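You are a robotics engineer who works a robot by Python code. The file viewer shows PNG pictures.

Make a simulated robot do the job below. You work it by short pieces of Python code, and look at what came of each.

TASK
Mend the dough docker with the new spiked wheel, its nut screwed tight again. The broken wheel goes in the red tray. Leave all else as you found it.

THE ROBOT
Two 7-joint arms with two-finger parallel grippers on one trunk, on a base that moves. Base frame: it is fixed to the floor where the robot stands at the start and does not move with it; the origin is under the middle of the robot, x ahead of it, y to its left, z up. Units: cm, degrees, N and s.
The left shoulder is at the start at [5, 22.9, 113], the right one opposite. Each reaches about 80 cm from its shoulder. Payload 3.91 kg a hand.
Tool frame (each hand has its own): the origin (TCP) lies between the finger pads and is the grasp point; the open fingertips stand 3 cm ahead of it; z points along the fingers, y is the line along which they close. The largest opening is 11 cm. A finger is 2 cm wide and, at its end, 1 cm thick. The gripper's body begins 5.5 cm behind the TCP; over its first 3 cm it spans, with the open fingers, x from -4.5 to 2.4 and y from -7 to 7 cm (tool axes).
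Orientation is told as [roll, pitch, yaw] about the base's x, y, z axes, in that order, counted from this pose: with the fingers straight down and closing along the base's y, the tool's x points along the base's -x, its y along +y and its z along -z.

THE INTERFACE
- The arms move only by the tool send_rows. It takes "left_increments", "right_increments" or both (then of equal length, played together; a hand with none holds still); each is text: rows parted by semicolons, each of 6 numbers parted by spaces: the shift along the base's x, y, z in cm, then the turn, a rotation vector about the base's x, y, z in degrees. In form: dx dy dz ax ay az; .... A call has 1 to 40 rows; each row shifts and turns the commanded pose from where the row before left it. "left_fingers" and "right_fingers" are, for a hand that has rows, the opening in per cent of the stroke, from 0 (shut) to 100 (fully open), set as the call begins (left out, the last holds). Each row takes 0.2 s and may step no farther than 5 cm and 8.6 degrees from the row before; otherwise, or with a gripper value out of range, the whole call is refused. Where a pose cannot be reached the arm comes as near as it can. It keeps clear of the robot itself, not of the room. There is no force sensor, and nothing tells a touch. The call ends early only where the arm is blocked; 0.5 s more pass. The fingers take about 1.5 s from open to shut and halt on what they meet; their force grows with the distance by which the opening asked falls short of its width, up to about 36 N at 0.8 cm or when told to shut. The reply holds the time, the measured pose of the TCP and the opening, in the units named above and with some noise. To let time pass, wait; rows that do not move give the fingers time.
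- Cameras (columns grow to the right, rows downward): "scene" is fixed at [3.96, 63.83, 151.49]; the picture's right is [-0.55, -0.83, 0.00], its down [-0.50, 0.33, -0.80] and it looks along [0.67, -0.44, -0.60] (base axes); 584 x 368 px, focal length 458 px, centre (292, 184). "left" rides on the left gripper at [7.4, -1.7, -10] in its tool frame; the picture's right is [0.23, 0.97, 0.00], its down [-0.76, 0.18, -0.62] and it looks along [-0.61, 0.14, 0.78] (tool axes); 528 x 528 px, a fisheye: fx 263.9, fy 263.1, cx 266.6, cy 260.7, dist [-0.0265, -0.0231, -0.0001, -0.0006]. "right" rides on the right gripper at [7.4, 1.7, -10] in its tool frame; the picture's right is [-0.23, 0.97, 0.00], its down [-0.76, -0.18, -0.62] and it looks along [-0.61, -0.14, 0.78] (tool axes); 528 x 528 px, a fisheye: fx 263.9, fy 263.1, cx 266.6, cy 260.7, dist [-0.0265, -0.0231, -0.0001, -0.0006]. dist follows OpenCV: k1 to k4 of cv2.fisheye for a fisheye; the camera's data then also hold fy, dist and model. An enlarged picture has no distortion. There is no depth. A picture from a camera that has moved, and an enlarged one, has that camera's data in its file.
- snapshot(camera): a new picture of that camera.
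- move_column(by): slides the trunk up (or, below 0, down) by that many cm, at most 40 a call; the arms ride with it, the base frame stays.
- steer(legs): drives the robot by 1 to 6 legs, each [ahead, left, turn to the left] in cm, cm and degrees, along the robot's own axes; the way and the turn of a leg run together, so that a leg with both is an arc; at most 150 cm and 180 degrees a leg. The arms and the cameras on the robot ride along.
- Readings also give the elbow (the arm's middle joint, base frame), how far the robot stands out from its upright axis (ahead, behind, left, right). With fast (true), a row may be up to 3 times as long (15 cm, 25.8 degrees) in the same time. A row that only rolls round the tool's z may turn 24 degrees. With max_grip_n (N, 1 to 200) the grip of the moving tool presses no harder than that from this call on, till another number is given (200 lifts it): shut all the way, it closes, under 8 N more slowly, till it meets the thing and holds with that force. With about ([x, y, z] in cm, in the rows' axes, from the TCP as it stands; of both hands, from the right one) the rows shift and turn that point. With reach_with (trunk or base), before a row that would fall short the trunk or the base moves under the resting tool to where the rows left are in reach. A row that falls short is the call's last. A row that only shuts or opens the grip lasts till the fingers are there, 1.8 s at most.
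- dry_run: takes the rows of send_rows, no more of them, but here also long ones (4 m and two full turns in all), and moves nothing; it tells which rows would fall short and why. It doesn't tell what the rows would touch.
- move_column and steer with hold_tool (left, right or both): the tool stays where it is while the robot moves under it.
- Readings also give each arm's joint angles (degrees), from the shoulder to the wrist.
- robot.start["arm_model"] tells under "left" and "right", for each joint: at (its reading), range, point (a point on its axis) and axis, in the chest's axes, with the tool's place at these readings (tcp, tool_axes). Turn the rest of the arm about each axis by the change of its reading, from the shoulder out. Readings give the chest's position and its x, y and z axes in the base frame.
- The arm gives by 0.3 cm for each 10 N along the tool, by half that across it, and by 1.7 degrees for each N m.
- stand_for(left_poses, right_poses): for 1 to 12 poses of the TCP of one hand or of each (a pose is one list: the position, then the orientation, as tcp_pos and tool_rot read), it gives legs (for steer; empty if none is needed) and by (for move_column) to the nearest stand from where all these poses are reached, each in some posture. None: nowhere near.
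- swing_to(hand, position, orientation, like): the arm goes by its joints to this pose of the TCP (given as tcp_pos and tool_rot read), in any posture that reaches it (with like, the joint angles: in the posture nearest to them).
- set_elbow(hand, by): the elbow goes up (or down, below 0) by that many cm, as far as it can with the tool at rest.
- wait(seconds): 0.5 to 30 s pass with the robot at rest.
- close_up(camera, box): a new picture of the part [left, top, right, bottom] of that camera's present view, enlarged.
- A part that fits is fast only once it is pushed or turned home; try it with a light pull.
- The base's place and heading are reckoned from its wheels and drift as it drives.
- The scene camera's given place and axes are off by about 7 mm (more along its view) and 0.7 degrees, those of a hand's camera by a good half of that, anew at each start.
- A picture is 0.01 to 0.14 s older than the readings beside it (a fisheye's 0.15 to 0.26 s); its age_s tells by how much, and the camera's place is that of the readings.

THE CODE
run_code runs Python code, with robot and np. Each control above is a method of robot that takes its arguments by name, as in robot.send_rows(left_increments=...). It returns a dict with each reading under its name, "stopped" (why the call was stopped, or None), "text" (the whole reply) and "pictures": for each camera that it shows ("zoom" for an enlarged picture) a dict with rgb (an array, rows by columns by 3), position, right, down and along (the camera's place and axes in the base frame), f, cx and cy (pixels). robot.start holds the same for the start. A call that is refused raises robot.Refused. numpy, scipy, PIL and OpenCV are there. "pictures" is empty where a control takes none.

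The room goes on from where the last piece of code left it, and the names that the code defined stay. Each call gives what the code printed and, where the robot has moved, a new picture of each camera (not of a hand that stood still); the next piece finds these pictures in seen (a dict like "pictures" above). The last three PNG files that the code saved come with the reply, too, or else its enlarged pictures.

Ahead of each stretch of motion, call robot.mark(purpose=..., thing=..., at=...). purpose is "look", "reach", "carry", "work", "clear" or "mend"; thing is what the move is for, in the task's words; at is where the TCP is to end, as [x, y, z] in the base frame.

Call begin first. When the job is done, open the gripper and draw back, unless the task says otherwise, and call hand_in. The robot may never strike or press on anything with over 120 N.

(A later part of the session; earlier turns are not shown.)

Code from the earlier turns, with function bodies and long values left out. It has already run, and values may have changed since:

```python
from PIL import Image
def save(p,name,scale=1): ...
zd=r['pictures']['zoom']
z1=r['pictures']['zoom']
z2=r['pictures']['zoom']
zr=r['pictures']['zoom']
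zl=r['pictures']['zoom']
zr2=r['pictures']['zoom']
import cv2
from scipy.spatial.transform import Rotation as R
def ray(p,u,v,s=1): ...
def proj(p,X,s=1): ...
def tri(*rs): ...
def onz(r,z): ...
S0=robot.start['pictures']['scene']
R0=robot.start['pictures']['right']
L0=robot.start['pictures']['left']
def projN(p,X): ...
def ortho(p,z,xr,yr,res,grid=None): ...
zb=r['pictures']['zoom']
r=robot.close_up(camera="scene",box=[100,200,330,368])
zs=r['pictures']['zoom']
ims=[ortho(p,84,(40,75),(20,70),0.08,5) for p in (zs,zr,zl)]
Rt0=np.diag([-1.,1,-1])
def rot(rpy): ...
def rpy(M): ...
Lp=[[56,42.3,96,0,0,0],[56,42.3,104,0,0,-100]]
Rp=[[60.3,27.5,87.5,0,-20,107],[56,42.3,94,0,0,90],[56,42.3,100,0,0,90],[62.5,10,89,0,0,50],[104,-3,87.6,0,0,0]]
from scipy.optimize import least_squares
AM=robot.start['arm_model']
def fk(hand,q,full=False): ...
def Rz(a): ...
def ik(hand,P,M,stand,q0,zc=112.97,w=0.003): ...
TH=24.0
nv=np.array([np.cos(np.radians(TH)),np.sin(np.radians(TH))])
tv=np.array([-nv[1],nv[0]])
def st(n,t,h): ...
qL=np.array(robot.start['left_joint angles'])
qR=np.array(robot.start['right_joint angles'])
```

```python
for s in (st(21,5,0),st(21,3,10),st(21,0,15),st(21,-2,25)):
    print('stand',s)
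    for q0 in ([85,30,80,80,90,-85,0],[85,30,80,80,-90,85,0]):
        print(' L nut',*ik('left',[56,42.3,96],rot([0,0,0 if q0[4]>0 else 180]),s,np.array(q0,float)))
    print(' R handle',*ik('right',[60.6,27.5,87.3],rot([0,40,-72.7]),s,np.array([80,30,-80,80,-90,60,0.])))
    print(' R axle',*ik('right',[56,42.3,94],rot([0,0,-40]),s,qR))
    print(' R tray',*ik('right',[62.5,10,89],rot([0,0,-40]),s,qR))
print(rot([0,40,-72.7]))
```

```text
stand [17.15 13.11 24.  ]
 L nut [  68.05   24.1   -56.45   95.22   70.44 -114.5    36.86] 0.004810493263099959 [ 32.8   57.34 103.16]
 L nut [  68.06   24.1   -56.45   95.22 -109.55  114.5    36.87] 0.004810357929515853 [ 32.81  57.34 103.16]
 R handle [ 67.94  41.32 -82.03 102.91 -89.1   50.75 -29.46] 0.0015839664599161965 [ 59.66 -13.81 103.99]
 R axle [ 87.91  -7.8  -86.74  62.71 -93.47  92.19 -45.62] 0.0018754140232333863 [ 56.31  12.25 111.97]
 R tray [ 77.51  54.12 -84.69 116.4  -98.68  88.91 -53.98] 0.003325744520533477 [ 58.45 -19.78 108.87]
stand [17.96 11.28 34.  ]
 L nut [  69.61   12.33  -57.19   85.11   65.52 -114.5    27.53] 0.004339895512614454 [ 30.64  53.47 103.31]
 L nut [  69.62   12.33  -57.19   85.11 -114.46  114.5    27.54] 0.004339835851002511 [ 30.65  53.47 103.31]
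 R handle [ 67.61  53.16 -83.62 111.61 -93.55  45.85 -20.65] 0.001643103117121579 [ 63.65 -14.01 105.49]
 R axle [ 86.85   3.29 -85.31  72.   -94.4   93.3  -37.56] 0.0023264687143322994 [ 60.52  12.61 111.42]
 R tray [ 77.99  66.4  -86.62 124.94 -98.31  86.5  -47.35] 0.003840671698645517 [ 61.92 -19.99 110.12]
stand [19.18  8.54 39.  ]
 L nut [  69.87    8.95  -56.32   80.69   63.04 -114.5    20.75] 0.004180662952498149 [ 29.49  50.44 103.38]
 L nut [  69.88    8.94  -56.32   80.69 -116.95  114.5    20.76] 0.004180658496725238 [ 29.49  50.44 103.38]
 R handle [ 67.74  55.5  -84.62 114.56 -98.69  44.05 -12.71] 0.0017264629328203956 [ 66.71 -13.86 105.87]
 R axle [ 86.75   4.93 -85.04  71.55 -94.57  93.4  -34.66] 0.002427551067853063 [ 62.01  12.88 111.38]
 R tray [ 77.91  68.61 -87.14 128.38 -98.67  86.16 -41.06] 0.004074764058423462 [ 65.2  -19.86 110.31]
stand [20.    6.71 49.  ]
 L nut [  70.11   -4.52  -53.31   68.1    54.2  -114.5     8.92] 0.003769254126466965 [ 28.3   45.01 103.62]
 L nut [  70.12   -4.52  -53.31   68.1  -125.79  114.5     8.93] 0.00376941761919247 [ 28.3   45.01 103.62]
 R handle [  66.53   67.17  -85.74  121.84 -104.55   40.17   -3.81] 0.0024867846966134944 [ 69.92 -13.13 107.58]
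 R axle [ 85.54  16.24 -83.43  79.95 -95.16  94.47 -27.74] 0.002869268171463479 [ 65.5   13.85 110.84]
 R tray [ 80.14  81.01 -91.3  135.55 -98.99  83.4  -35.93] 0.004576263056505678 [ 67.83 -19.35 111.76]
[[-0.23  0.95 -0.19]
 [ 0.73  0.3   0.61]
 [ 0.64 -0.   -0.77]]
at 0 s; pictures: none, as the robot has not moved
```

```python
for s in (st(21,5,0),st(21,3,10),st(21,0,15),st(21,-2,20)):
    print('stand',s)
    for zc in (113,120):
        print(' L nut',zc,*ik('left',[56,42.3,96],rot([0,0,0]),s,np.array([85,30,-85,80,90,-85,0.]),zc))
        print(' L park',zc,*ik('left',[44,56,106],rot([0,0,0]),s,np.array([85,30,-85,80,90,-85,0.]),zc))
for s in (st(22,-24,20),st(23,-27,20),st(22,-25,30),st(22,-22,35)):
    print('stand',s)
    print(' R new',*ik('right',[105.7,-4.5,87.6],rot([0,0,-40]),s,qR))
    print(' R new up',*ik('right',[105.7,-4.5,97],rot([0,0,-40]),s,qR))
```

```text
stand [17.15 13.11 24.  ]
 L nut 113 [ 90.17  30.74 -86.65  95.21  90.46 -93.41  40.49] 0.0016819982125558957 [ 31.93  60.23 113.2 ]
 L park 113 [  99.37   60.1   -79.25  107.65  100.52 -106.44   25.52] 0.0015560860665327742 [ 17.28  66.58 116.16]
 L nut 120 [ 82.7   30.58 -89.24  94.57  83.49 -87.56  40.09] 0.001833914194295876 [ 31.8   60.08 116.5 ]
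 L park 120 [ 91.7   62.43 -82.7  111.38  93.97 -97.91  25.27] 0.0017108565152168286 [ 16.29  66.88 120.73]
stand [17.96 11.28 34.  ]
 L nut 113 [ 90.5   18.9  -87.08  85.11  90.2  -93.12  32.23] 0.0012126113199093188 [ 29.59  56.59 113.36]
 L park 113 [  99.5    46.82  -81.07   97.35   98.73 -104.8    18.18] 0.0010714170037582303 [ 15.9   63.15 117.04]
 L nut 120 [ 83.45  18.74 -89.93  84.45  84.01 -87.39  31.84] 0.0013098255629743498 [ 29.5   56.42 116.57]
 L park 120 [ 92.35  48.76 -84.07 101.    93.01 -97.26  18.51] 0.0012061712805818809 [ 15.16  63.55 121.1 ]
stand [19.18  8.54 39.  ]
 L nut 113 [ 90.57  15.71 -87.15  80.69  90.05 -93.05  25.99] 0.0009694217614135319 [ 28.19  53.64 113.4 ]
 L park 113 [  99.36   42.01  -81.64   90.52   97.3  -104.49   10.95] 0.0007348243884350545 [ 15.17  59.56 117.25]
 L nut 120 [ 83.72  15.54 -90.12  80.01  84.34 -87.19  25.62] 0.0010239234785021198 [ 28.13  53.46 116.67]
 L park 120 [ 92.5   43.9  -84.52  94.18  92.34 -97.07  11.51] 0.0008337091747765415 [ 14.44  59.99 121.22]
stand [20.    6.71 44.  ]
 L nut 113 [ 90.68  10.75 -87.26  75.05  89.9  -92.95  20.31] 0.0008855681097284095 [ 27.2   50.83 113.46]
 L park 113 [  99.38   35.74  -82.24   83.43   96.23 -103.96    4.97] 0.0005104429812089034 [ 14.87  56.54 117.55]
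 L nut 120 [ 83.96  10.57 -90.32  74.35  84.65 -87.03  19.93] 0.0008685627002521937 [ 27.16  50.64 116.74]
 L park 120 [ 92.73  37.58 -85.    87.16  91.84 -96.76   5.78] 0.0004595780663488678 [ 14.16  57.01 121.4 ]
stand [ 29.86 -12.98  44.  ]
 R new [  82.52   33.98  -85.5    22.4   -92.65   84.36 -107.7 ] 0.008375777503651418 [ 79.39 -18.77 109.63]
 R new up [  92.18   35.74  -86.01   25.75  -93.98   93.86 -106.06] 0.0064765964817554735 [ 79.73 -19.57 114.11]
stand [ 31.99 -15.31  44.  ]
 R new [ 82.02  36.69 -85.25  33.71 -93.52  84.65 -99.08] 0.0028933216329649555 [ 81.82 -22.55 109.52]
 R new up [ 91.52  37.81 -85.03  35.81 -94.09  94.42 -98.11] 0.002667116825184793 [ 82.09 -23.   113.82]
stand [ 30.27 -13.89  54.  ]
 R new [ 79.64  57.67 -84.49  47.17 -91.84  83.85 -96.66] 0.000992972739095323 [ 82.64 -23.52 109.87]
 R new up [ 90.5   58.56 -83.51  48.66 -94.39  95.35 -96.09] 0.00069864025221464 [ 82.78 -23.79 113.35]
stand [ 29.05 -11.15  59.  ]
 R new [ 78.58  69.5  -85.96  51.8  -89.    82.29 -98.91] 0.0014527738252773398 [ 81.97 -22.54 110.59]
 R new up [ 90.27  70.4  -83.42  53.17 -94.04  95.51 -98.42] 0.0009694794027283363 [ 82.03 -22.84 113.25]
at 0 s; pictures: none, as the robot has not moved
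```

```python
def leg_to(cur,goal):
    th=goal[2]-cur[2]; d=Rz(-cur[2]-th/2)[:2,:2]@(np.array(goal[:2])-cur[:2])
    k=np.sinc(np.radians(th)/2/np.pi)
    return [float(round(d[0]/k,2)),float(round(d[1]/k,2)),float(round(th,2))]
standA=st(21,0,15)
robot.mark(purpose="reach",thing="dough docker",at=[50.2,36.3,114])
last=robot.steer(legs=[leg_to(np.array(robot.start['robot x, y, heading']),standA)])
print(last['text'])
```

```text
t: 2.5
left_tcp_pos: [15.0, 57.39, 106.11]
left_tool_rot: [0.0, -0.1, 38.5]
left_opening: 10.99
left_joint angles: [35.6, 115.4, -22.6, 127.0, 115.6, -89.7, 24.4]
left_elbow: [-13.75, 48.6, 124.46]
right_tcp_pos: [50.2, 36.36, 113.84]
right_tool_rot: [0.0, -0.1, 38.6]
right_opening: 11.0
right_joint angles: [105.2, 7.2, -72.0, 82.2, -76.9, 111.2, -100.2]
right_elbow: [61.34, 10.85, 121.62]
trunk travel left (down, up): [-35.0, 15.3]
robot x, y, heading: [19.28, 8.67, 38.5]
stands out: [46.1, 29.5, 58.3, 31.3]
chest position: [18.96, 8.84, 112.99]
chest axes: [[0.7815, 0.6239, -0.0003], [-0.6239, 0.7815, -0.0001], [0.0001, 0.0003, 1.0]]
at 2 s; pictures: scene, right, left
```

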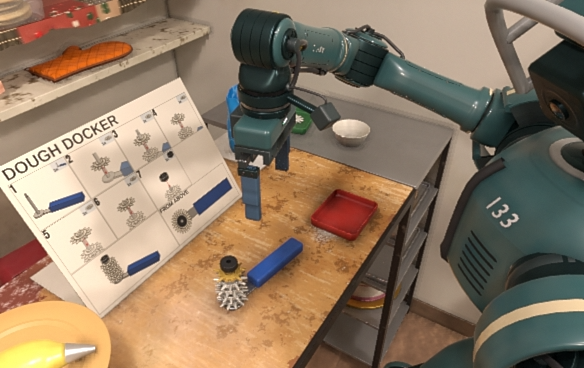

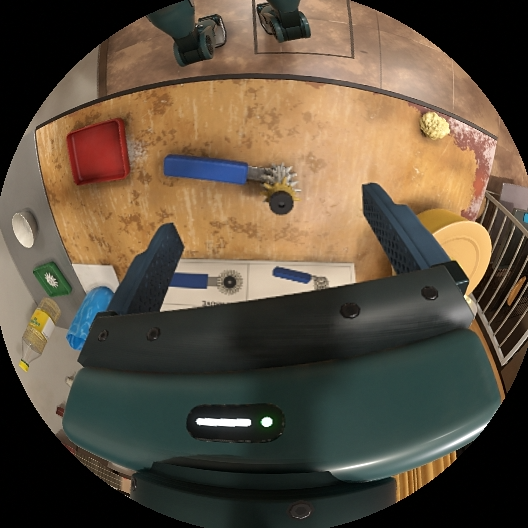

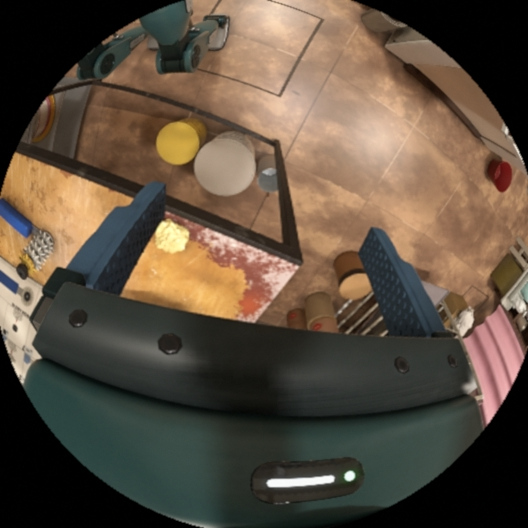

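```python
def cu(cam,box,name=None,s=1.6):
    z=robot.close_up(camera=cam,box=[int(b) for b in box])['pictures']['zoom']
    if name: save(z,name,s)
    return z
A_R=seen['right'];A_S=seen['scene'];A_L=seen['left'];A_read=last
a1=cu('right',[245,155,315,225],'a.png')
a2=cu('right',[155,115,305,265],'b.png')
a3=cu('scene',[215,85,305,230],'c.png')
for z in (a1,a2,a3): print({a:b for a,b in z.items() if a!='rgb'})
```

```text
{'position': array([ 43.31,  33.05, 124.01]), 'right': array([-0.43,  0.9 , -0.  ]), 'down': array([0.71, 0.34, 0.62]), 'along': array([ 0.56,  0.27, -0.78]), 'f': 1781.1, 'cx': 165.5, 'cy': 771.2, 'age_s': 0.164}
{'position': array([ 43.31,  33.05, 124.01]), 'right': array([-0.43,  0.9 , -0.  ]), 'down': array([0.71, 0.34, 0.62]), 'along': array([ 0.56,  0.27, -0.78]), 'f': 753.0, 'cx': 398.0, 'cy': 514.8, 'age_s': 0.164}
{'position': array([  3.96,  63.83, 151.49]), 'right': array([-0.55, -0.83,  0.  ]), 'down': array([-0.5 ,  0.33, -0.8 ]), 'along': array([ 0.67, -0.44, -0.6 ]), 'f': 1161.4, 'cx': 373.2, 'cy': 251.3, 'age_s': 0.028}
at 2 s; pictures: a.png, b.png, c.png
```

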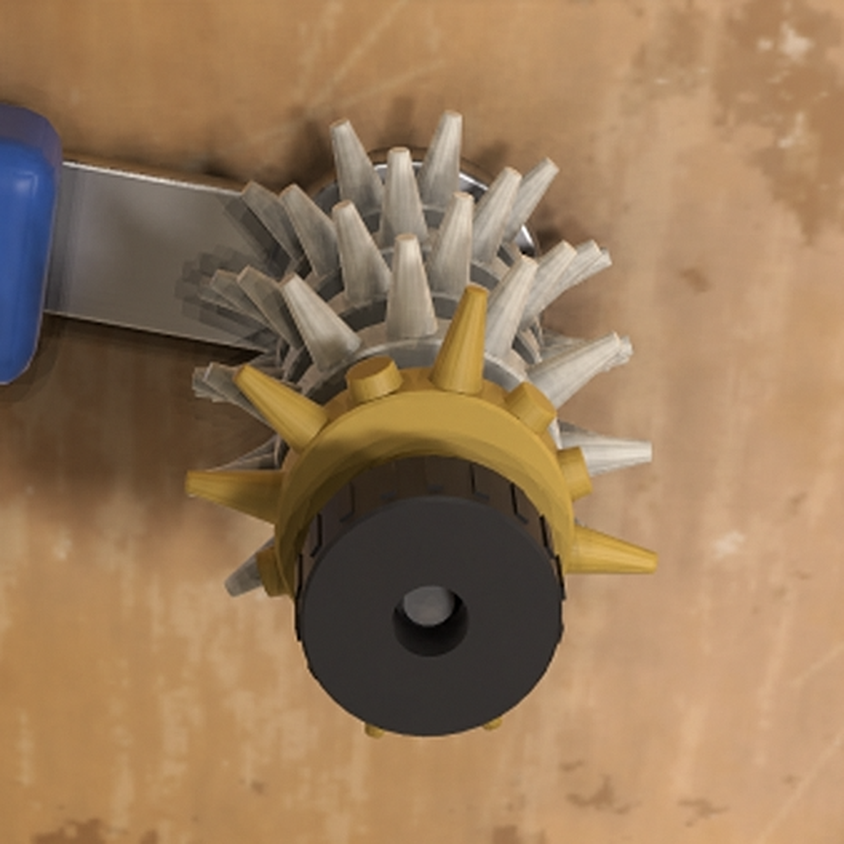

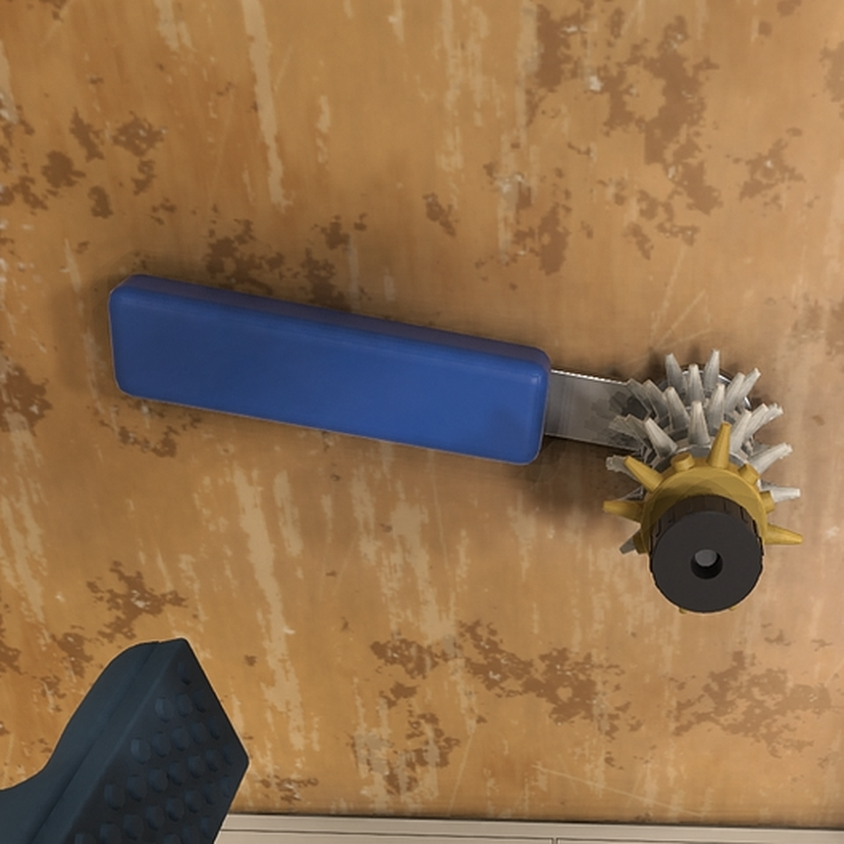

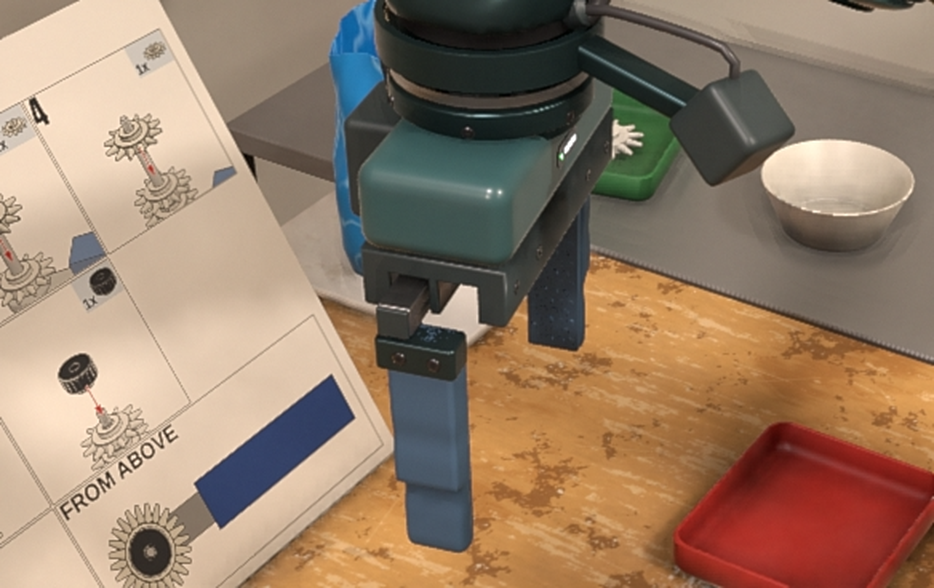

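```python
print('nut', tri(ray(a1,430,620,1.6),ray(z1,387,101,1.6)), tri(ray(a1,430,620,1.6),ray(zr,528,752,1.6)))
for pa,pz in (((477,288),(507,278)),((656,562),(285,290)),((240,372),(545,165)),((190,482),(507,117)),((492,725),(252,182)),((374,734),(295,128))):
    print('spike',tri(ray(a1,*pa,1.6),ray(z1,*pz,1.6)))
print('handle',[onz(ray(a2,u,v,1.6),86.3) for u,v in ((109,287),(546,372),(536,466),(116,391))])
f1=cu('right',[145,210,205,270],'a.png'); f2=cu('right',[345,170,405,230],'b.png')
def toolpt(rd,hand,p): return np.array(rd[hand+'_tcp_pos'])+rot(rd[hand+'_tool_rot'])@np.array(p,float)
for z,sg in ((f1,-1),(f2,1)):
    print([proj(z,toolpt(A_read,'right',[x,sg*5.5,3]),1.6) for x in (1,-1)])
Image.fromarray(ortho(a1,91.9,(51,61),(37,47),0.0125,1)).save('c.png')
```

```text
nut (array([56.73, 41.7 , 92.79]), [0.38, 0.38]) (array([55.13, 40.84, 95.21]), [0.23, 0.23])
spike (array([53.69, 40.9 , 90.18]), [0.37, 0.37])
spike (array([55.85, 44.63, 90.11]), [0.34, 0.34])
spike (array([55.93, 38.81, 90.06]), [0.4, 0.4])
spike (array([57.49, 38.83, 90.06]), [0.39, 0.39])
spike (array([58.91, 43.89, 89.91]), [0.33, 0.33])
spike (array([59.72, 42.53, 89.92]), [0.35, 0.35])
handle [array([58.77, 23.13, 86.3 ]), array([55.51, 35.73, 86.3 ]), array([58.41, 36.6 , 86.3 ]), array([61.79, 23.88, 86.3 ])]
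[array([451.33, 288.41]), array([621.4 , 608.54])]
[array([187.23, 356.57]), array([187.16, 700.14])]
at 2 s; pictures: a.png, b.png, c.png
```

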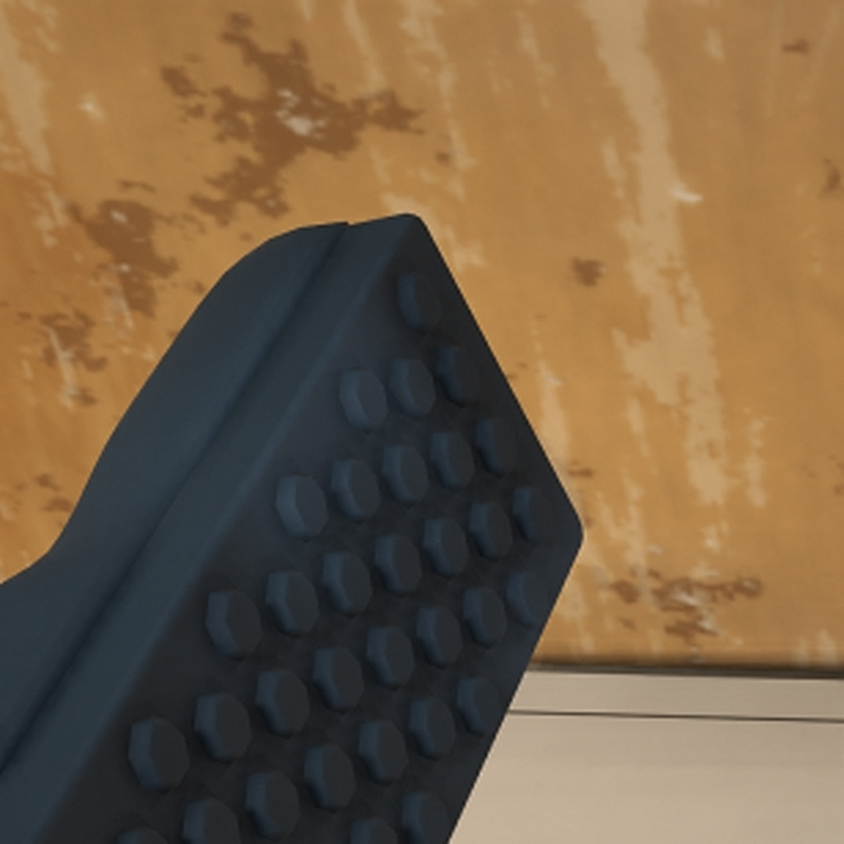

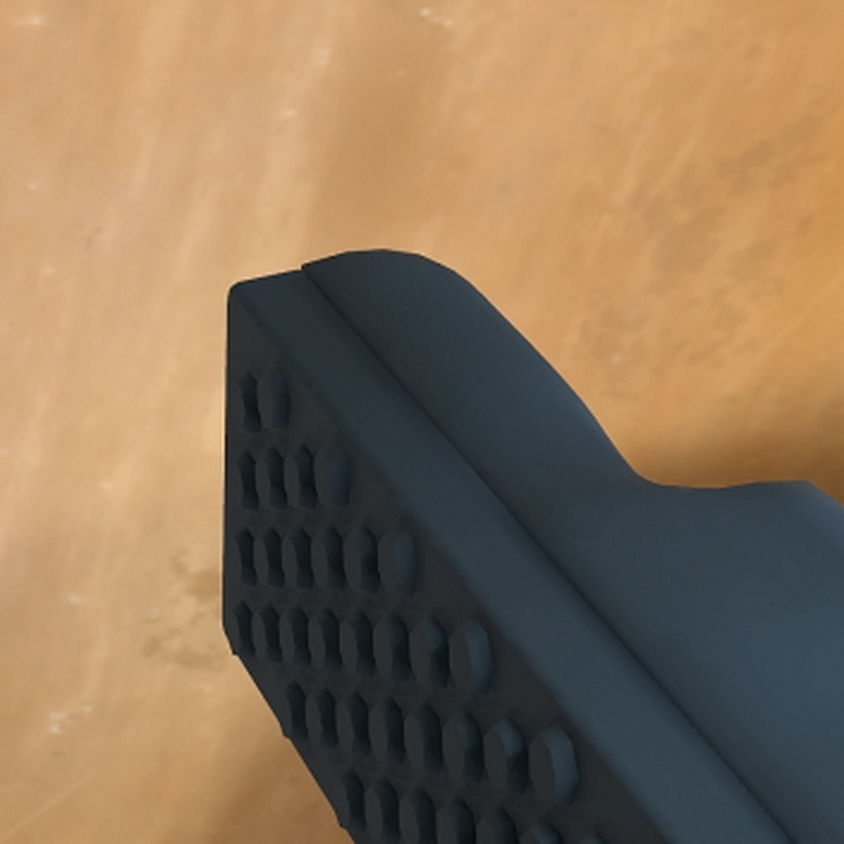

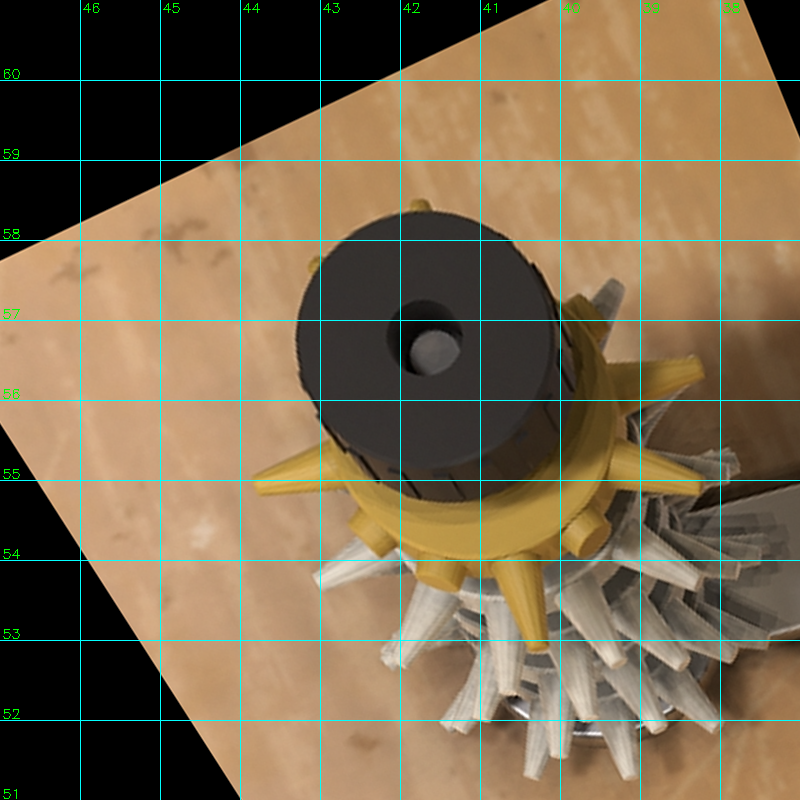

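```python
np.set_printoptions(precision=3,suppress=True,linewidth=160)
for i in range(5):
    r=robot.snapshot(camera='right'); p=r['pictures']['right']
    print(r.get('t'),r.get('right_tcp_pos'),r.get('right_tool_rot'),p['position'],p['along'],p['right'])
print(r.keys()); print(r['text'])
g1=cu('left',[125,170,185,230],'a.png'); g2=cu('left',[340,215,400,275],'b.png')
```

```text
None None None [ 43.31  33.05 124.01] [ 0.562  0.267 -0.783] [-0.43   0.903 -0.   ]
None None None [ 43.31  33.05 124.01] [ 0.562  0.267 -0.783] [-0.43   0.903 -0.   ]
None None None [ 43.31  33.05 124.01] [ 0.562  0.267 -0.783] [-0.43   0.903 -0.   ]
None None None [ 43.31  33.05 124.01] [ 0.562  0.267 -0.783] [-0.43   0.903 -0.   ]
None None None [ 43.31  33.05 124.01] [ 0.562  0.267 -0.783] [-0.43   0.903 -0.   ]
dict_keys(['stopped', 'text', 'taken', 'pictures'])
taken
at 2 s; pictures: a.png, b.png
```

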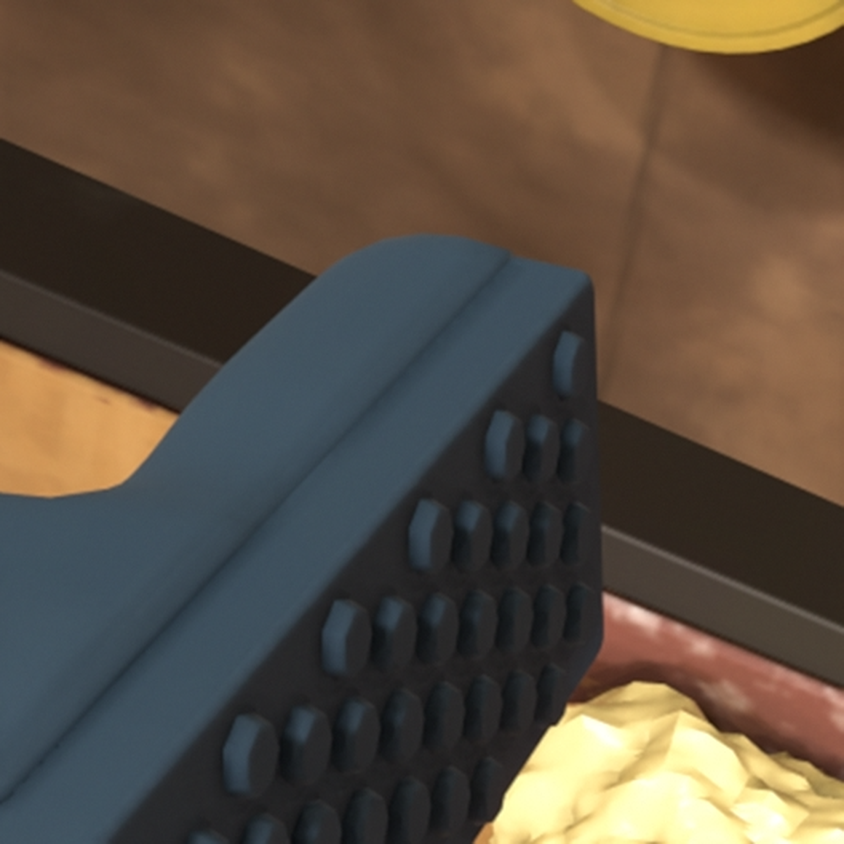

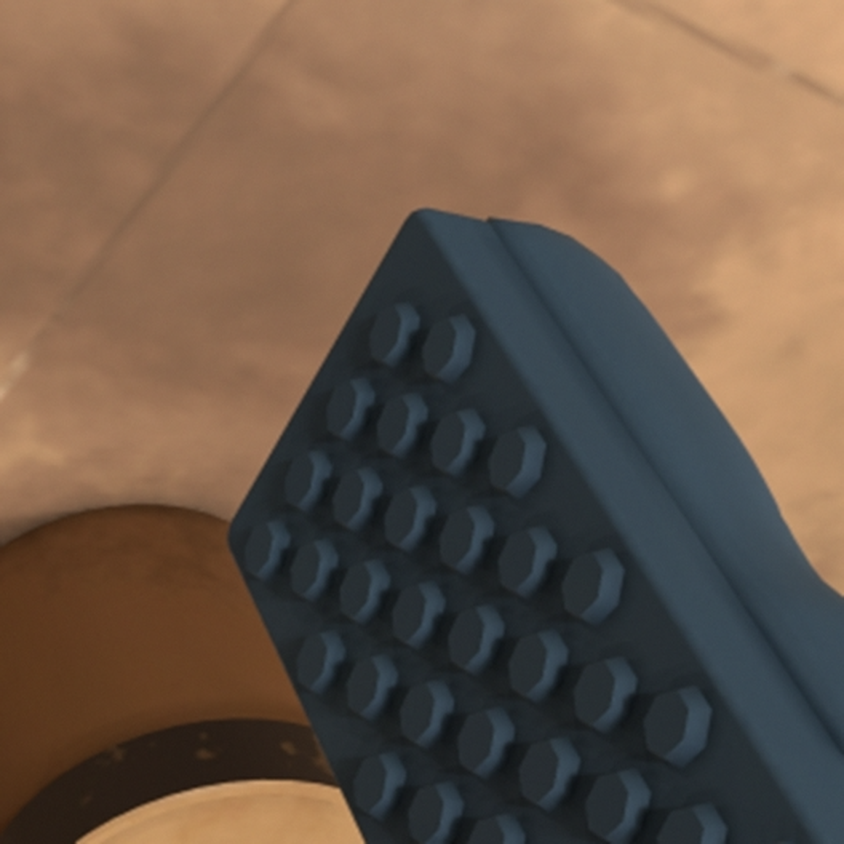

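```python
def camM(p): 
    M=np.array([p['right'],p['down'],p['along']],float).T
    U,_,V=np.linalg.svd(M); return U@V
for rd,pp in ((robot.start,{'left':L0,'right':R0}),(A_read,{'left':A_L,'right':A_R})):
    for h in ('left','right'):
        M=rot(rd[h+'_tool_rot']);p=pp[h]
        print(h,M.T@(p['position']-np.array(rd[h+'_tcp_pos'])),(M.T@camM(p)).T.ravel())
for z,sg in ((g1,-1),(g2,1)):
    print([proj(z,toolpt(A_read,'left',[x,sg*5.5,3]),1.6) for x in (1,-1)])
```

```text
left [  7.332  -1.88  -10.113] [ 0.226  0.974 -0.    -0.763  0.177 -0.622 -0.606  0.141  0.783]
right [  7.42   1.74 -10.04] [-0.227  0.974  0.002 -0.762 -0.177 -0.623 -0.606 -0.143  0.782]
left [ 7.385 -1.676 -9.993] [ 0.229  0.973 -0.001 -0.763  0.179 -0.621 -0.604  0.143  0.784]
right [  7.432   1.712 -10.183] [-0.228  0.974  0.001 -0.764 -0.178 -0.62  -0.604 -0.142  0.784]
[array([675.749, 362.551]), array([677.086, 705.021])]
[array([238.713, 241.927]), array([ 71.995, 553.078])]
at 2 s; pictures: none, as the robot has not moved
```

```python
NOM={}
for h,sg in (('left',-1),('right',1)):
    al=np.array([-0.605,-sg*0.142,0.7833]); ri=np.array([-sg*0.228,0.9737,0]); al/=np.linalg.norm(al); ri-=al*(ri@al); ri/=np.linalg.norm(ri)
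    NOM[h]=(np.array([7.4,sg*1.72,-10.05]),np.array([ri,np.cross(al,ri),al]).T)
DEL={'left':np.zeros(6),'right':np.zeros(6),'scene':np.zeros(6)}  # camera-frame shift cm, rotvec deg
def withpose(p,pos,M):
    q=dict(p);q['position']=pos;q['right'],q['down'],q['along']=M.T;return q
def fix(p,h,d=None):
    d=DEL[h] if d is None else d; M=camM(p)
    return withpose(p,np.array(p['position'])+M@d[:3],M@R.from_rotvec(np.radians(d[3:])).as_matrix())
def intool(p,h,d=None): return fix(withpose(p,*NOM[h]),h,d)
def toolof(p,h):
    M=camM(p)@NOM[h][1].T; return np.array(p['position'])-M@NOM[h][0],M
COR={'right':[(f1,[1,-5.5,3],(415,210)),(f1,[-1,-5.5,3],(587,538)),(f2,[1,5.5,3],(229,283)),(f2,[-1,5.5,3],(222,632))],
     'left':[(g1,[1,-5.5,3],(593,272)),(g1,[-1,-5.5,3],(606,640)),(g2,[1,5.5,3],(420,203)),(g2,[-1,5.5,3],(226,532))]}
for h in COR:
    f=lambda d: np.r_[np.concatenate([(proj(intool(z,h,d),X,1.6)-uv)/4 for z,X,uv in COR[h]]),d/np.array([.4,.4,.8,.4,.4,.4])]
    s=least_squares(f,np.zeros(6));DEL[h]=s.x;print(h,s.x,s.fun[:8]*4)
PAD={('right',-1):cu('right',[105,210,205,310]),('right',1):cu('right',[350,175,450,275]),('left',-1):cu('left',[85,175,185,275]),('left',1):cu('left',[345,220,445,320])}
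def padrect(h,sg,y=5.5,res=0.008):
    xs=np.arange(-1.5,1.5,res);zs=np.arange(3.4,-3.6,-res)
    Z,X=np.meshgrid(zs,xs,indexing='ij');P=np.stack([X,np.full_like(X,sg*y),Z],-1)
    uv=projN(intool(PAD[h,sg],h),P).astype(np.float32)
    im=cv2.remap(np.ascontiguousarray(PAD[h,sg]['rgb']).astype(np.uint8),uv[...,0],uv[...,1],cv2.INTER_CUBIC)
    im=np.clip(im*2.2,0,255).astype(np.uint8)
    for x in (-1,0,1): j=int((x+1.5)/res); cv2.line(im,(j,0),(j,900),(255,0,0),1)
    for z in range(-3,4): i=int((3.4-z)/res); cv2.line(im,(0,i),(400,i),(255,0,0),1)
    return im
Image.fromarray(np.hstack([padrect(*k) for k in PAD])).save('a.png')
sc_r=cu('right',[70,260,470,528],'b.png'); sc_l=cu('left',[50,270,490,528],'c.png')
```

```text
right [-0.062  0.238  0.336 -0.352  0.217 -0.356] [-1.24  -3.055  3.254  4.049 -1.01  -5.874 -0.911  5.774]
left [-0.099 -0.145  1.58  -0.58  -0.339 -0.089] [ 2.255 -9.855  1.123 11.391  1.012 -8.308 -4.738  8.47 ]
at 2 s; pictures: a.png, b.png, c.png
```

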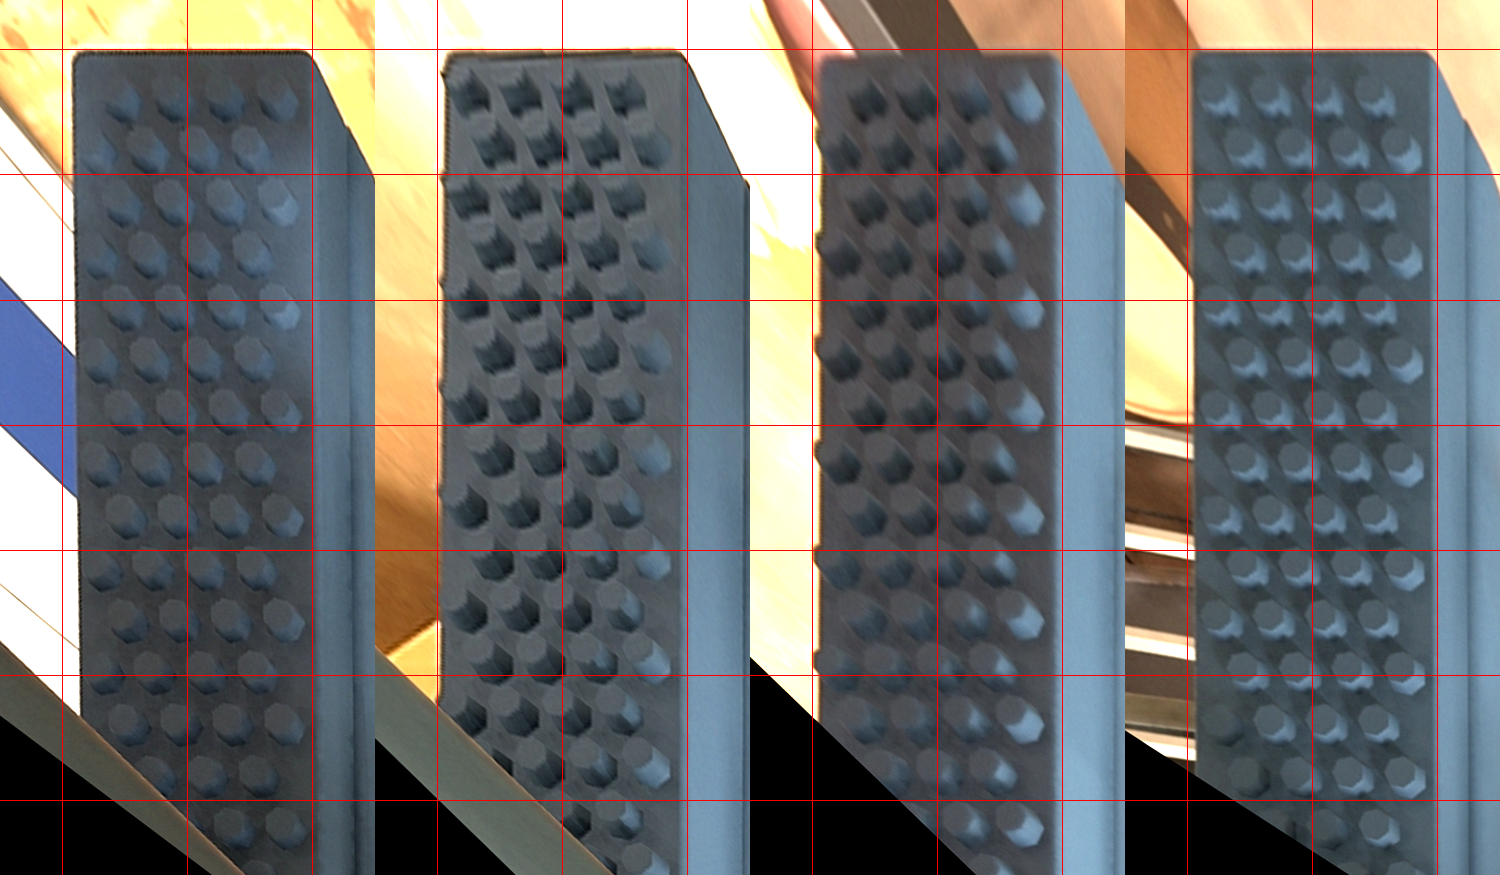

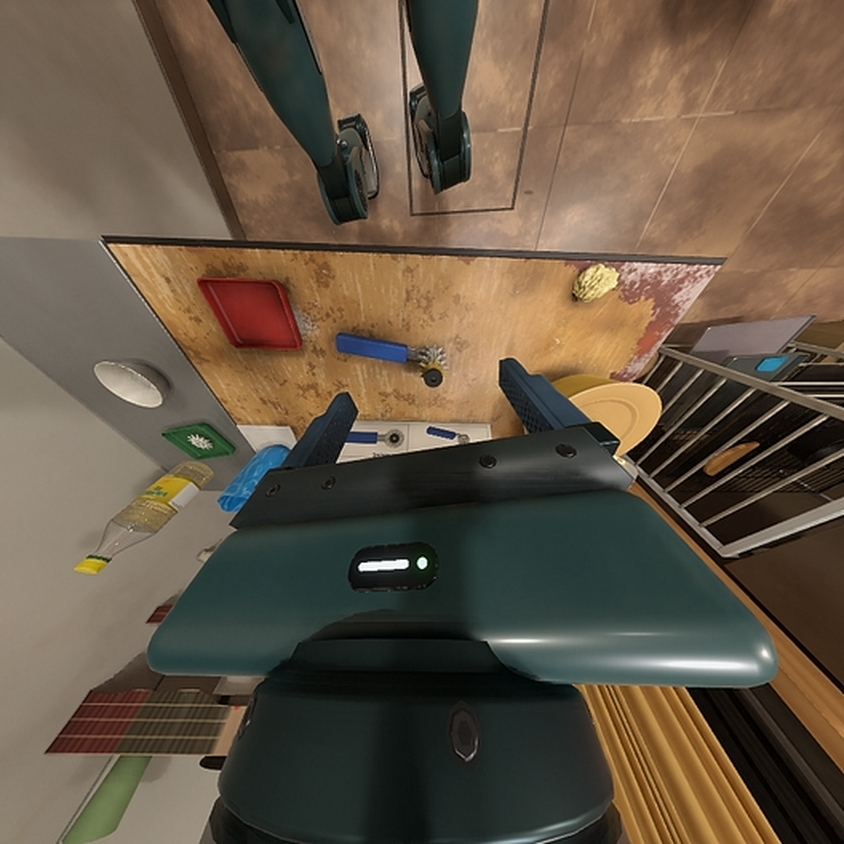

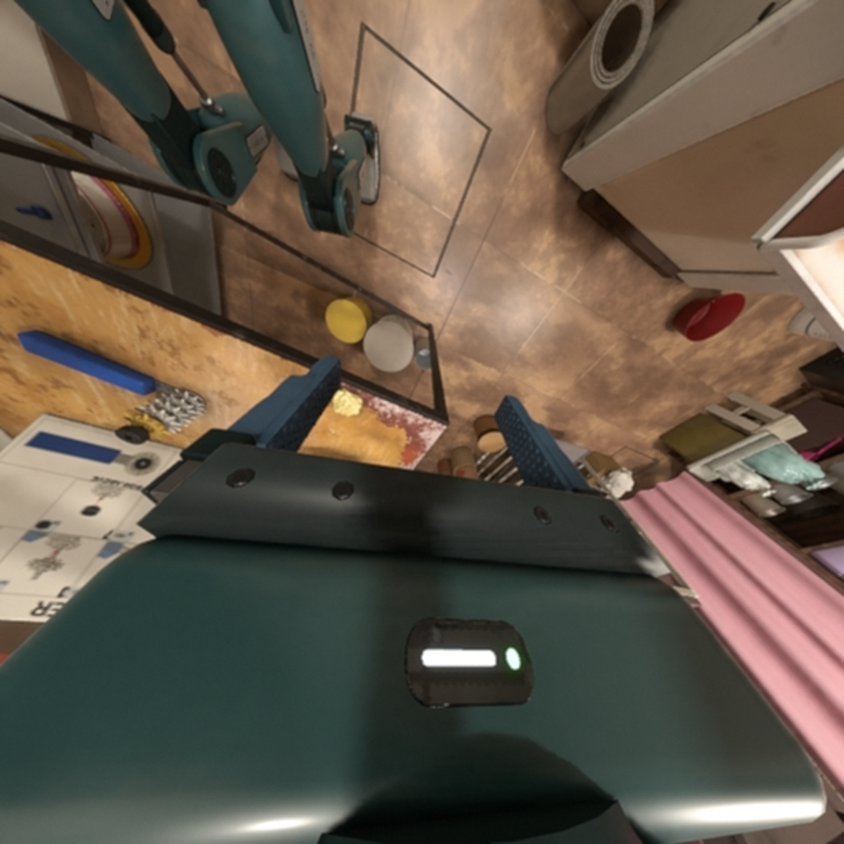

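```python
for h in COR: COR[h]=[(z,[np.sign(X[0])*0.96,np.sign(X[1])*5.56,2.99],uv) for z,X,uv in COR[h]]
VIEWS=[]  # dict(p,cam,stand,pose id)
def addview(p,cam,stand,pid): VIEWS.append(dict(p=p,cam=cam,stand=stand,pid=pid))
sA=cu('scene',[150,170,370,330]); sB=cu('scene',[150,230,330,368])
addview(sA,'scene','A','s'); addview(zs,'scene','A','s')
addview(zr,'right','0','r0'); addview(zr2,'right','0','r0'); addview(zl,'left','0','l0'); addview(L0,'left','0','l0')
addview(a2,'right','A','rA'); addview(cu('right',[260,90,430,260]),'right','A','rA'); addview(cu('right',[40,90,200,250]),'right','A','rA'); addview(sc_l,'left','A','lA')
PAR=dict(zt=84.0,drift={'0':np.zeros(3),'A':np.zeros(3)},pn={})
def world(p,cam,stand='A',pid=None,DEL_=None,PAR_=None):
    D=DEL_ or DEL; P=PAR_ or PAR
    q=fix(p,cam,D[cam]); pos=q['position'];M=camM(q)
    if pid in P['pn']:
        n=P['pn'][pid]; pos=pos+n[:3]; M=R.from_rotvec(np.radians(n[3:])).as_matrix()@M
    if cam!='scene' and stand!='A':
        d=P['drift'][stand]; c=np.array([56,42,0.]); pos=Rz(d[2])@(pos-c)+c+[d[0],d[1],0]; M=Rz(d[2])@M
    return withpose(p,pos,M)
def wv(v,**k): return world(v['p'],v['cam'],v['stand'],v['pid'],**k)
XR,YR,RES=(35,95),(-10,70),0.06
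def prep(v):
    q=wv(v); xs=np.arange(XR[1],XR[0],-RES); ys=np.arange(YR[1],YR[0],-RES)
    X=np.stack(list(np.meshgrid(xs,ys,indexing='ij'))+[np.full((len(xs),len(ys)),PAR['zt'])],-1)
    uv=projN(q,X).astype(np.float32); im=cv2.remap(np.ascontiguousarray(q['rgb']).astype(np.uint8),uv[...,0],uv[...,1],cv2.INTER_LINEAR)
    hsv=cv2.cvtColor(im,cv2.COLOR_RGB2HSV)
    m=(hsv[...,0]>=8)&(hsv[...,0]<=21)&(hsv[...,1]>65)&(hsv[...,2]>70)&(((X-q['position'])@q['along'])>0)&(X[...,:2]@nv>53)
    g=np.log(im[...,1].astype(np.float32)+10); g=cv2.GaussianBlur(g,(0,0),1.5)-cv2.GaussianBlur(g,(0,0),10)
    return g,m,uv
def match(va,vb,pa,pb,H=30,Sr=30,thr=0.75):
    ga,ma,ua=pa;gb,mb,ub=pb;out=[]
    for i in range(H+Sr,ga.shape[0]-H-Sr,45):
        for j in range(H+Sr,ga.shape[1]-H-Sr,45):
            if ma[i-H:i+H+1,j-H:j+H+1].mean()<0.995 or mb[i-H:i+H+1,j-H:j+H+1].mean()<0.9: continue
            t=ga[i-H:i+H+1,j-H:j+H+1]
            if t.std()<0.012: continue
            c=cv2.matchTemplate(gb[i-H-Sr:i+H+Sr+1,j-H-Sr:j+H+Sr+1],t,cv2.TM_CCOEFF_NORMED)
            a,b=np.unravel_index(c.argmax(),c.shape)
            if c[a,b]<thr or min(a,b)==0 or max(a,b)==2*Sr: continue
            da=(c[a-1,b]-c[a+1,b])/(2*(c[a-1,b]-2*c[a,b]+c[a+1,b])); db=(c[a,b-1]-c[a,b+1])/(2*(c[a,b-1]-2*c[a,b]+c[a,b+1]))
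            w=[float(cv2.getRectSubPix(np.ascontiguousarray(ub[...,k]),(1,1),(float(j+b-Sr+db),float(i+a-Sr+da)))[0,0]) for k in (0,1)]
            out.append((camdir(va['p'],*ua[i,j]),camdir(vb['p'],*w)))
    return np.array(out)
def camdir(p,u,v,s=1): 
    q=withpose(p,np.zeros(3),np.eye(3)); return ray(q,float(u),float(v),s)[1]
def domatch():
    global MATCH
    PP=[prep(v) for v in VIEWS]; MATCH=[]
    for a in range(len(VIEWS)):
        for b in range(a+1,len(VIEWS)):
            if VIEWS[a]['pid']==VIEWS[b]['pid']: continue
            m=match(VIEWS[a],VIEWS[b],PP[a],PP[b])
            if len(m)>=3: MATCH.append((a,b,m))
    print([(a,b,len(m)) for a,b,m in MATCH])
PTS=[] # list of lists of (view dict,u,v,scale)
def solve(verbose=True):
    stands=[s for s in PAR['drift'] if s!='A']; pids=sorted({v['pid'] for v in VIEWS if v['cam']!='scene'})
    def unpack(x):
        D={'left':x[:6],'right':x[6:12],'scene':x[12:18]};P=dict(zt=x[18],drift={'A':np.zeros(3)},pn={});k=19
        for s in stands: P['drift'][s]=x[k:k+3];k+=3
        for s in pids: P['pn'][s]=x[k:k+6];k+=6
        return D,P
    def f(x):
        D,P=unpack(x); W=[wv(v,DEL_=D,PAR_=P) for v in VIEWS]; res=[]
        for a,b,m in MATCH:
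            Q=[]
            for w,d in ((W[a],m[:,0]),(W[b],m[:,1])):
                d=d@np.array([w['right'],w['down'],w['along']]); Q.append(w['position']+d*((P['zt']-w['position'][2])/d[:,2])[:,None])
            e=(Q[0]-Q[1])[:,:2].ravel()/0.05; res.append(e/(1+e*e)**.25*min(1,np.sqrt(25/len(m))))
        nm=sum(len(r) for r in res)
        for obs in PTS:
            rs=[ray(wv(v,DEL_=D,PAR_=P),u,w,s) for v,u,w,s in obs]; X=tri(*rs)[0]
            res+= [np.cross(X-o,d)/0.02 for o,d in rs]
        for h in COR: res+=[(proj(intool(z,h,D[h]),X,1.6)-uv)/3 for z,X,uv in COR[h]]
        res+=[D['left']/[.4,.4,1,.4,.4,.4],D['right']/[.4,.4,1,.4,.4,.4],D['scene']/[.7,.7,1.5,.7,.7,.7]]
        res+=[P['drift'][s]/[.7,.7,.7] for s in stands]+[P['pn'][s]/[.06,.06,.06,.08,.08,.08] for s in pids]
        return np.concatenate(res)
    x0=np.r_[DEL['left'],DEL['right'],DEL['scene'],PAR['zt'],np.concatenate([PAR['drift'][s] for s in stands]),np.concatenate([PAR['pn'].get(s,np.zeros(6)) for s in pids])]
    s=least_squares(f,x0); D,P=unpack(s.x); DEL.update(D);PAR.update(P)
    sd=np.sqrt(np.diag(np.linalg.inv(s.jac.T@s.jac)))
    if verbose:
        print('rms',np.sqrt(np.mean(s.fun**2)),'zt',PAR['zt'],sd[18]); 
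        for i,h in enumerate(('left','right','scene')): print(h,DEL[h],sd[6*i:6*i+6])
        print(PAR['drift']); print(PAR['pn'])
domatch();solve();domatch();solve()
rs=[ray(world(a1,'right','A','rA'),430,620,1.6),ray(world(z1,'scene'),387,101,1.6),ray(world(zr,'right','0','r0'),528,752,1.6)]
print(tri(*rs))
```

```text
[(0, 2, 25), (0, 3, 8), (0, 4, 15), (0, 5, 14), (0, 6, 37), (0, 7, 10), (0, 8, 65), (0, 9, 21), (1, 2, 30), (1, 4, 9), (1, 5, 22), (1, 6, 31), (1, 7, 31), (1, 8, 21), (1, 9, 18), (2, 4, 22), (2, 5, 55), (2, 6, 21), (2, 7, 35), (2, 8, 14), (2, 9, 28), (3, 8, 10), (4, 6, 11), (4, 7, 7), (4, 8, 7), (4, 9, 21), (5, 6, 9), (5, 7, 25), (5, 8, 6), (5, 9, 27), (6, 9, 14), (7, 9, 17), (8, 9, 15)]
rms 0.6417210498836969 zt 84.0315233610455 0.07175745090023446
left [-0.175 -0.055  1.456 -0.324 -0.077  0.006] [0.021 0.019 0.017 0.072 0.071 0.052]
right [ 0.072  0.37   0.228  0.055 -0.225 -0.488] [0.021 0.021 0.019 0.076 0.067 0.055]
scene [-0.26  -0.256  2.066  0.118  0.78   0.075] [0.079 0.076 0.096 0.039 0.067 0.049]
{'A': array([0., 0., 0.]), '0': array([ 0.615, -0.109, -0.829])}
{'l0': array([-0.026,  0.013,  0.061,  0.059,  0.055, -0.012]), 'lA': array([ 0.021, -0.021,  0.04 ,  0.012, -0.079, -0.008]), 'r0': array([ 0.031, -0.014, -0.096,  0.027,  0.001, -0.028]), 'rA': array([-0.03 ,  0.023, -0.005, -0.018,  0.002,  0.02 ])}
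[(0, 2, 22), (0, 3, 9), (0, 4, 12), (0, 5, 12), (0, 6, 32), (0, 7, 7), (0, 8, 60), (0, 9, 21), (1, 2, 26), (1, 4, 8), (1, 5, 20), (1, 6, 26), (1, 7, 27), (1, 8, 18), (1, 9, 23), (2, 4, 22), (2, 5, 57), (2, 6, 20), (2, 7, 33), (2, 8, 13), (2, 9, 28), (3, 8, 11), (4, 6, 9), (4, 7, 7), (4, 8, 7), (4, 9, 21), (5, 6, 8), (5, 7, 24), (5, 8, 7), (5, 9, 27), (6, 9, 13), (7, 9, 17), (8, 9, 14)]
rms 0.6604871560088472 zt 84.03486987134474 0.07169729846470362
left [-0.179 -0.066  1.455 -0.369 -0.063  0.006] [0.021 0.019 0.017 0.071 0.071 0.052]
right [ 0.072  0.365  0.228  0.037 -0.226 -0.481] [0.021 0.021 0.019 0.076 0.067 0.055]
scene [-0.3   -0.257  2.07   0.125  0.794  0.081] [0.079 0.076 0.095 0.039 0.067 0.049]
{'A': array([0., 0., 0.]), '0': array([ 0.634, -0.109, -0.844])}
{'l0': array([-0.027,  0.012,  0.051,  0.068,  0.064, -0.016]), 'lA': array([ 0.018, -0.027,  0.045,  0.011, -0.091, -0.006]), 'r0': array([ 0.031, -0.013, -0.098,  0.036,  0.007, -0.024]), 'rA': array([-0.027,  0.028,  0.002, -0.016, -0.01 ,  0.011])}
(array([56.073, 41.077, 94.432]), [0.03, 0.02, 0.04])
at 2 s; pictures: 041_zoom.png, 042_zoom.png, 043_zoom.png
```

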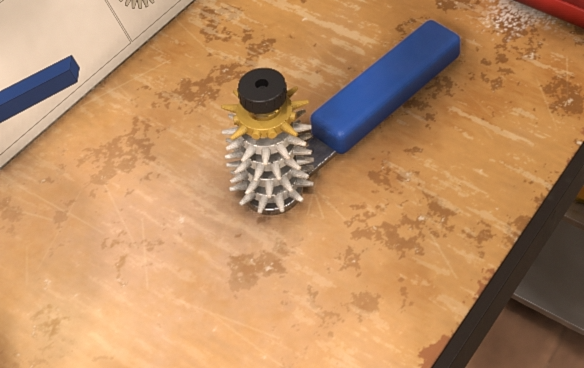

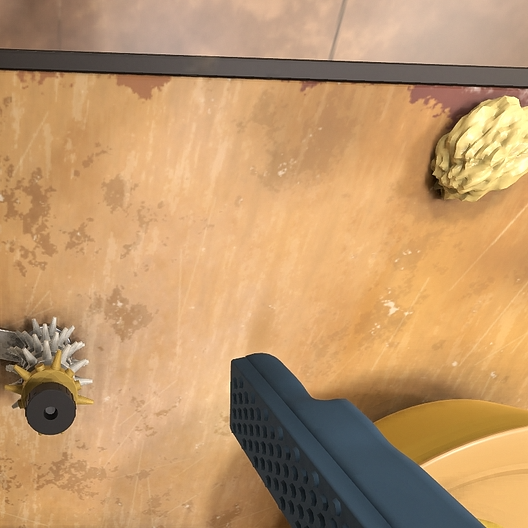

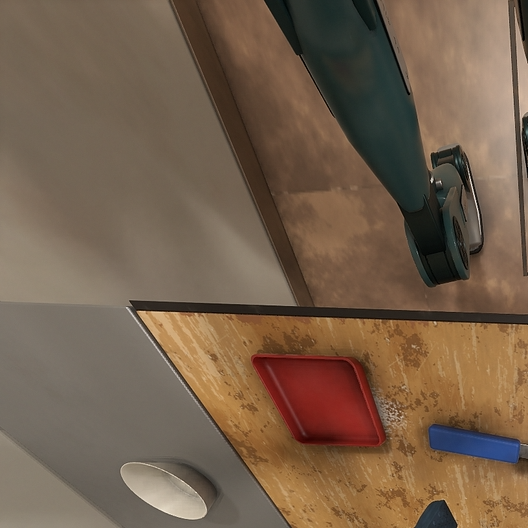

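```python
Wz1=world(z1,'scene');Wa1=world(a1,'right','A','rA');Wa2=world(a2,'right','A','rA');Wzd=world(zd,'scene')
AX=np.array([56.07,41.08])
for pa,pz in (((477,288),(507,278)),((656,562),(285,290)),((240,372),(545,165)),((190,482),(507,117)),((492,725),(252,182)),((374,734),(295,128))):
    X,e=tri(ray(Wa1,*pa,1.6),ray(Wz1,*pz,1.6)); d=X[:2]-AX
    print('spike',X,e,np.hypot(*d),np.degrees(np.arctan2(d[1],d[0])))
def overlay(p,circs,s=2.0,segs=(),name=None):
    im=cv2.resize(np.ascontiguousarray(p['rgb']).astype(np.uint8),None,fx=s,fy=s,interpolation=cv2.INTER_CUBIC)
    t=np.linspace(0,2*np.pi,73)
    for c in circs:
        C,r=np.array(c[0],float),c[1]; col=c[2] if len(c)>2 else (255,0,0); M=c[3] if len(c)>3 else np.eye(3)
        P=C+np.c_[r*np.cos(t),r*np.sin(t),0*t]@M.T; uv=(projN(p,P)+.5)*s-.5
        cv2.polylines(im,[np.round(uv*16).astype(np.int32)],False,col,1,cv2.LINE_AA,4)
    for sg in segs:
        uv=(projN(p,np.array(sg,float))+.5)*s-.5; cv2.polylines(im,[np.round(uv*16).astype(np.int32)],False,(0,255,0),1,cv2.LINE_AA,4)
    if name: Image.fromarray(im).save(name)
    return im
C=[((*AX,94.43),1.5),((*AX,94.43),.43),((*AX,92.85),1.55,(0,255,0)),((*AX,91.95),1.85,(0,0,255)),((*AX,84.03),1.9,(0,255,255))]
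overlay(Wz1,C,name='a.png');overlay(Wa1,C,1.8,name='b.png')
u=np.array([np.sin(np.radians(14.5)),-np.cos(np.radians(14.5)),0]);w=np.array([-u[1],u[0],0])
def hbox(ax,u,z0=84.03,z1=86.4,a=5.3,b=18.4,hw=1.5):
    w=np.array([-u[1],u[0],0]);o=np.r_[ax,0]
    return [[o+u*p+w*q+[0,0,z] for p,q in ((a,hw),(b,hw),(b,-hw),(a,-hw),(a,hw))] for z in (z0,z1)]
Image.fromarray(np.hstack([overlay(Wzd,[],1.43,hbox(AX,u))[:520],overlay(Wa2,[],1.4,hbox(AX,u))[100:620]])).save('c.png')
```

```text
spike [53.277 40.318 91.797] [0.04, 0.04] 2.8949655947111537 -164.7404684210195
spike [55.279 43.863 91.833] [0.04, 0.04] 2.8934314571770625 105.86762493337854
spike [55.37  38.315 91.76 ] [0.04, 0.04] 2.8524015332493033 -104.20111839260016
spike [56.813 38.339 91.839] [0.05, 0.05] 2.8400008849987906 -74.83807660871106
spike [58.112 43.145 91.765] [0.06, 0.06] 2.9038926854340916 45.32654767099817
spike [58.857 41.85  91.819] [0.05, 0.05] 2.8912505930400245 15.441227413288726
at 2 s; pictures: a.png, b.png, c.png
```

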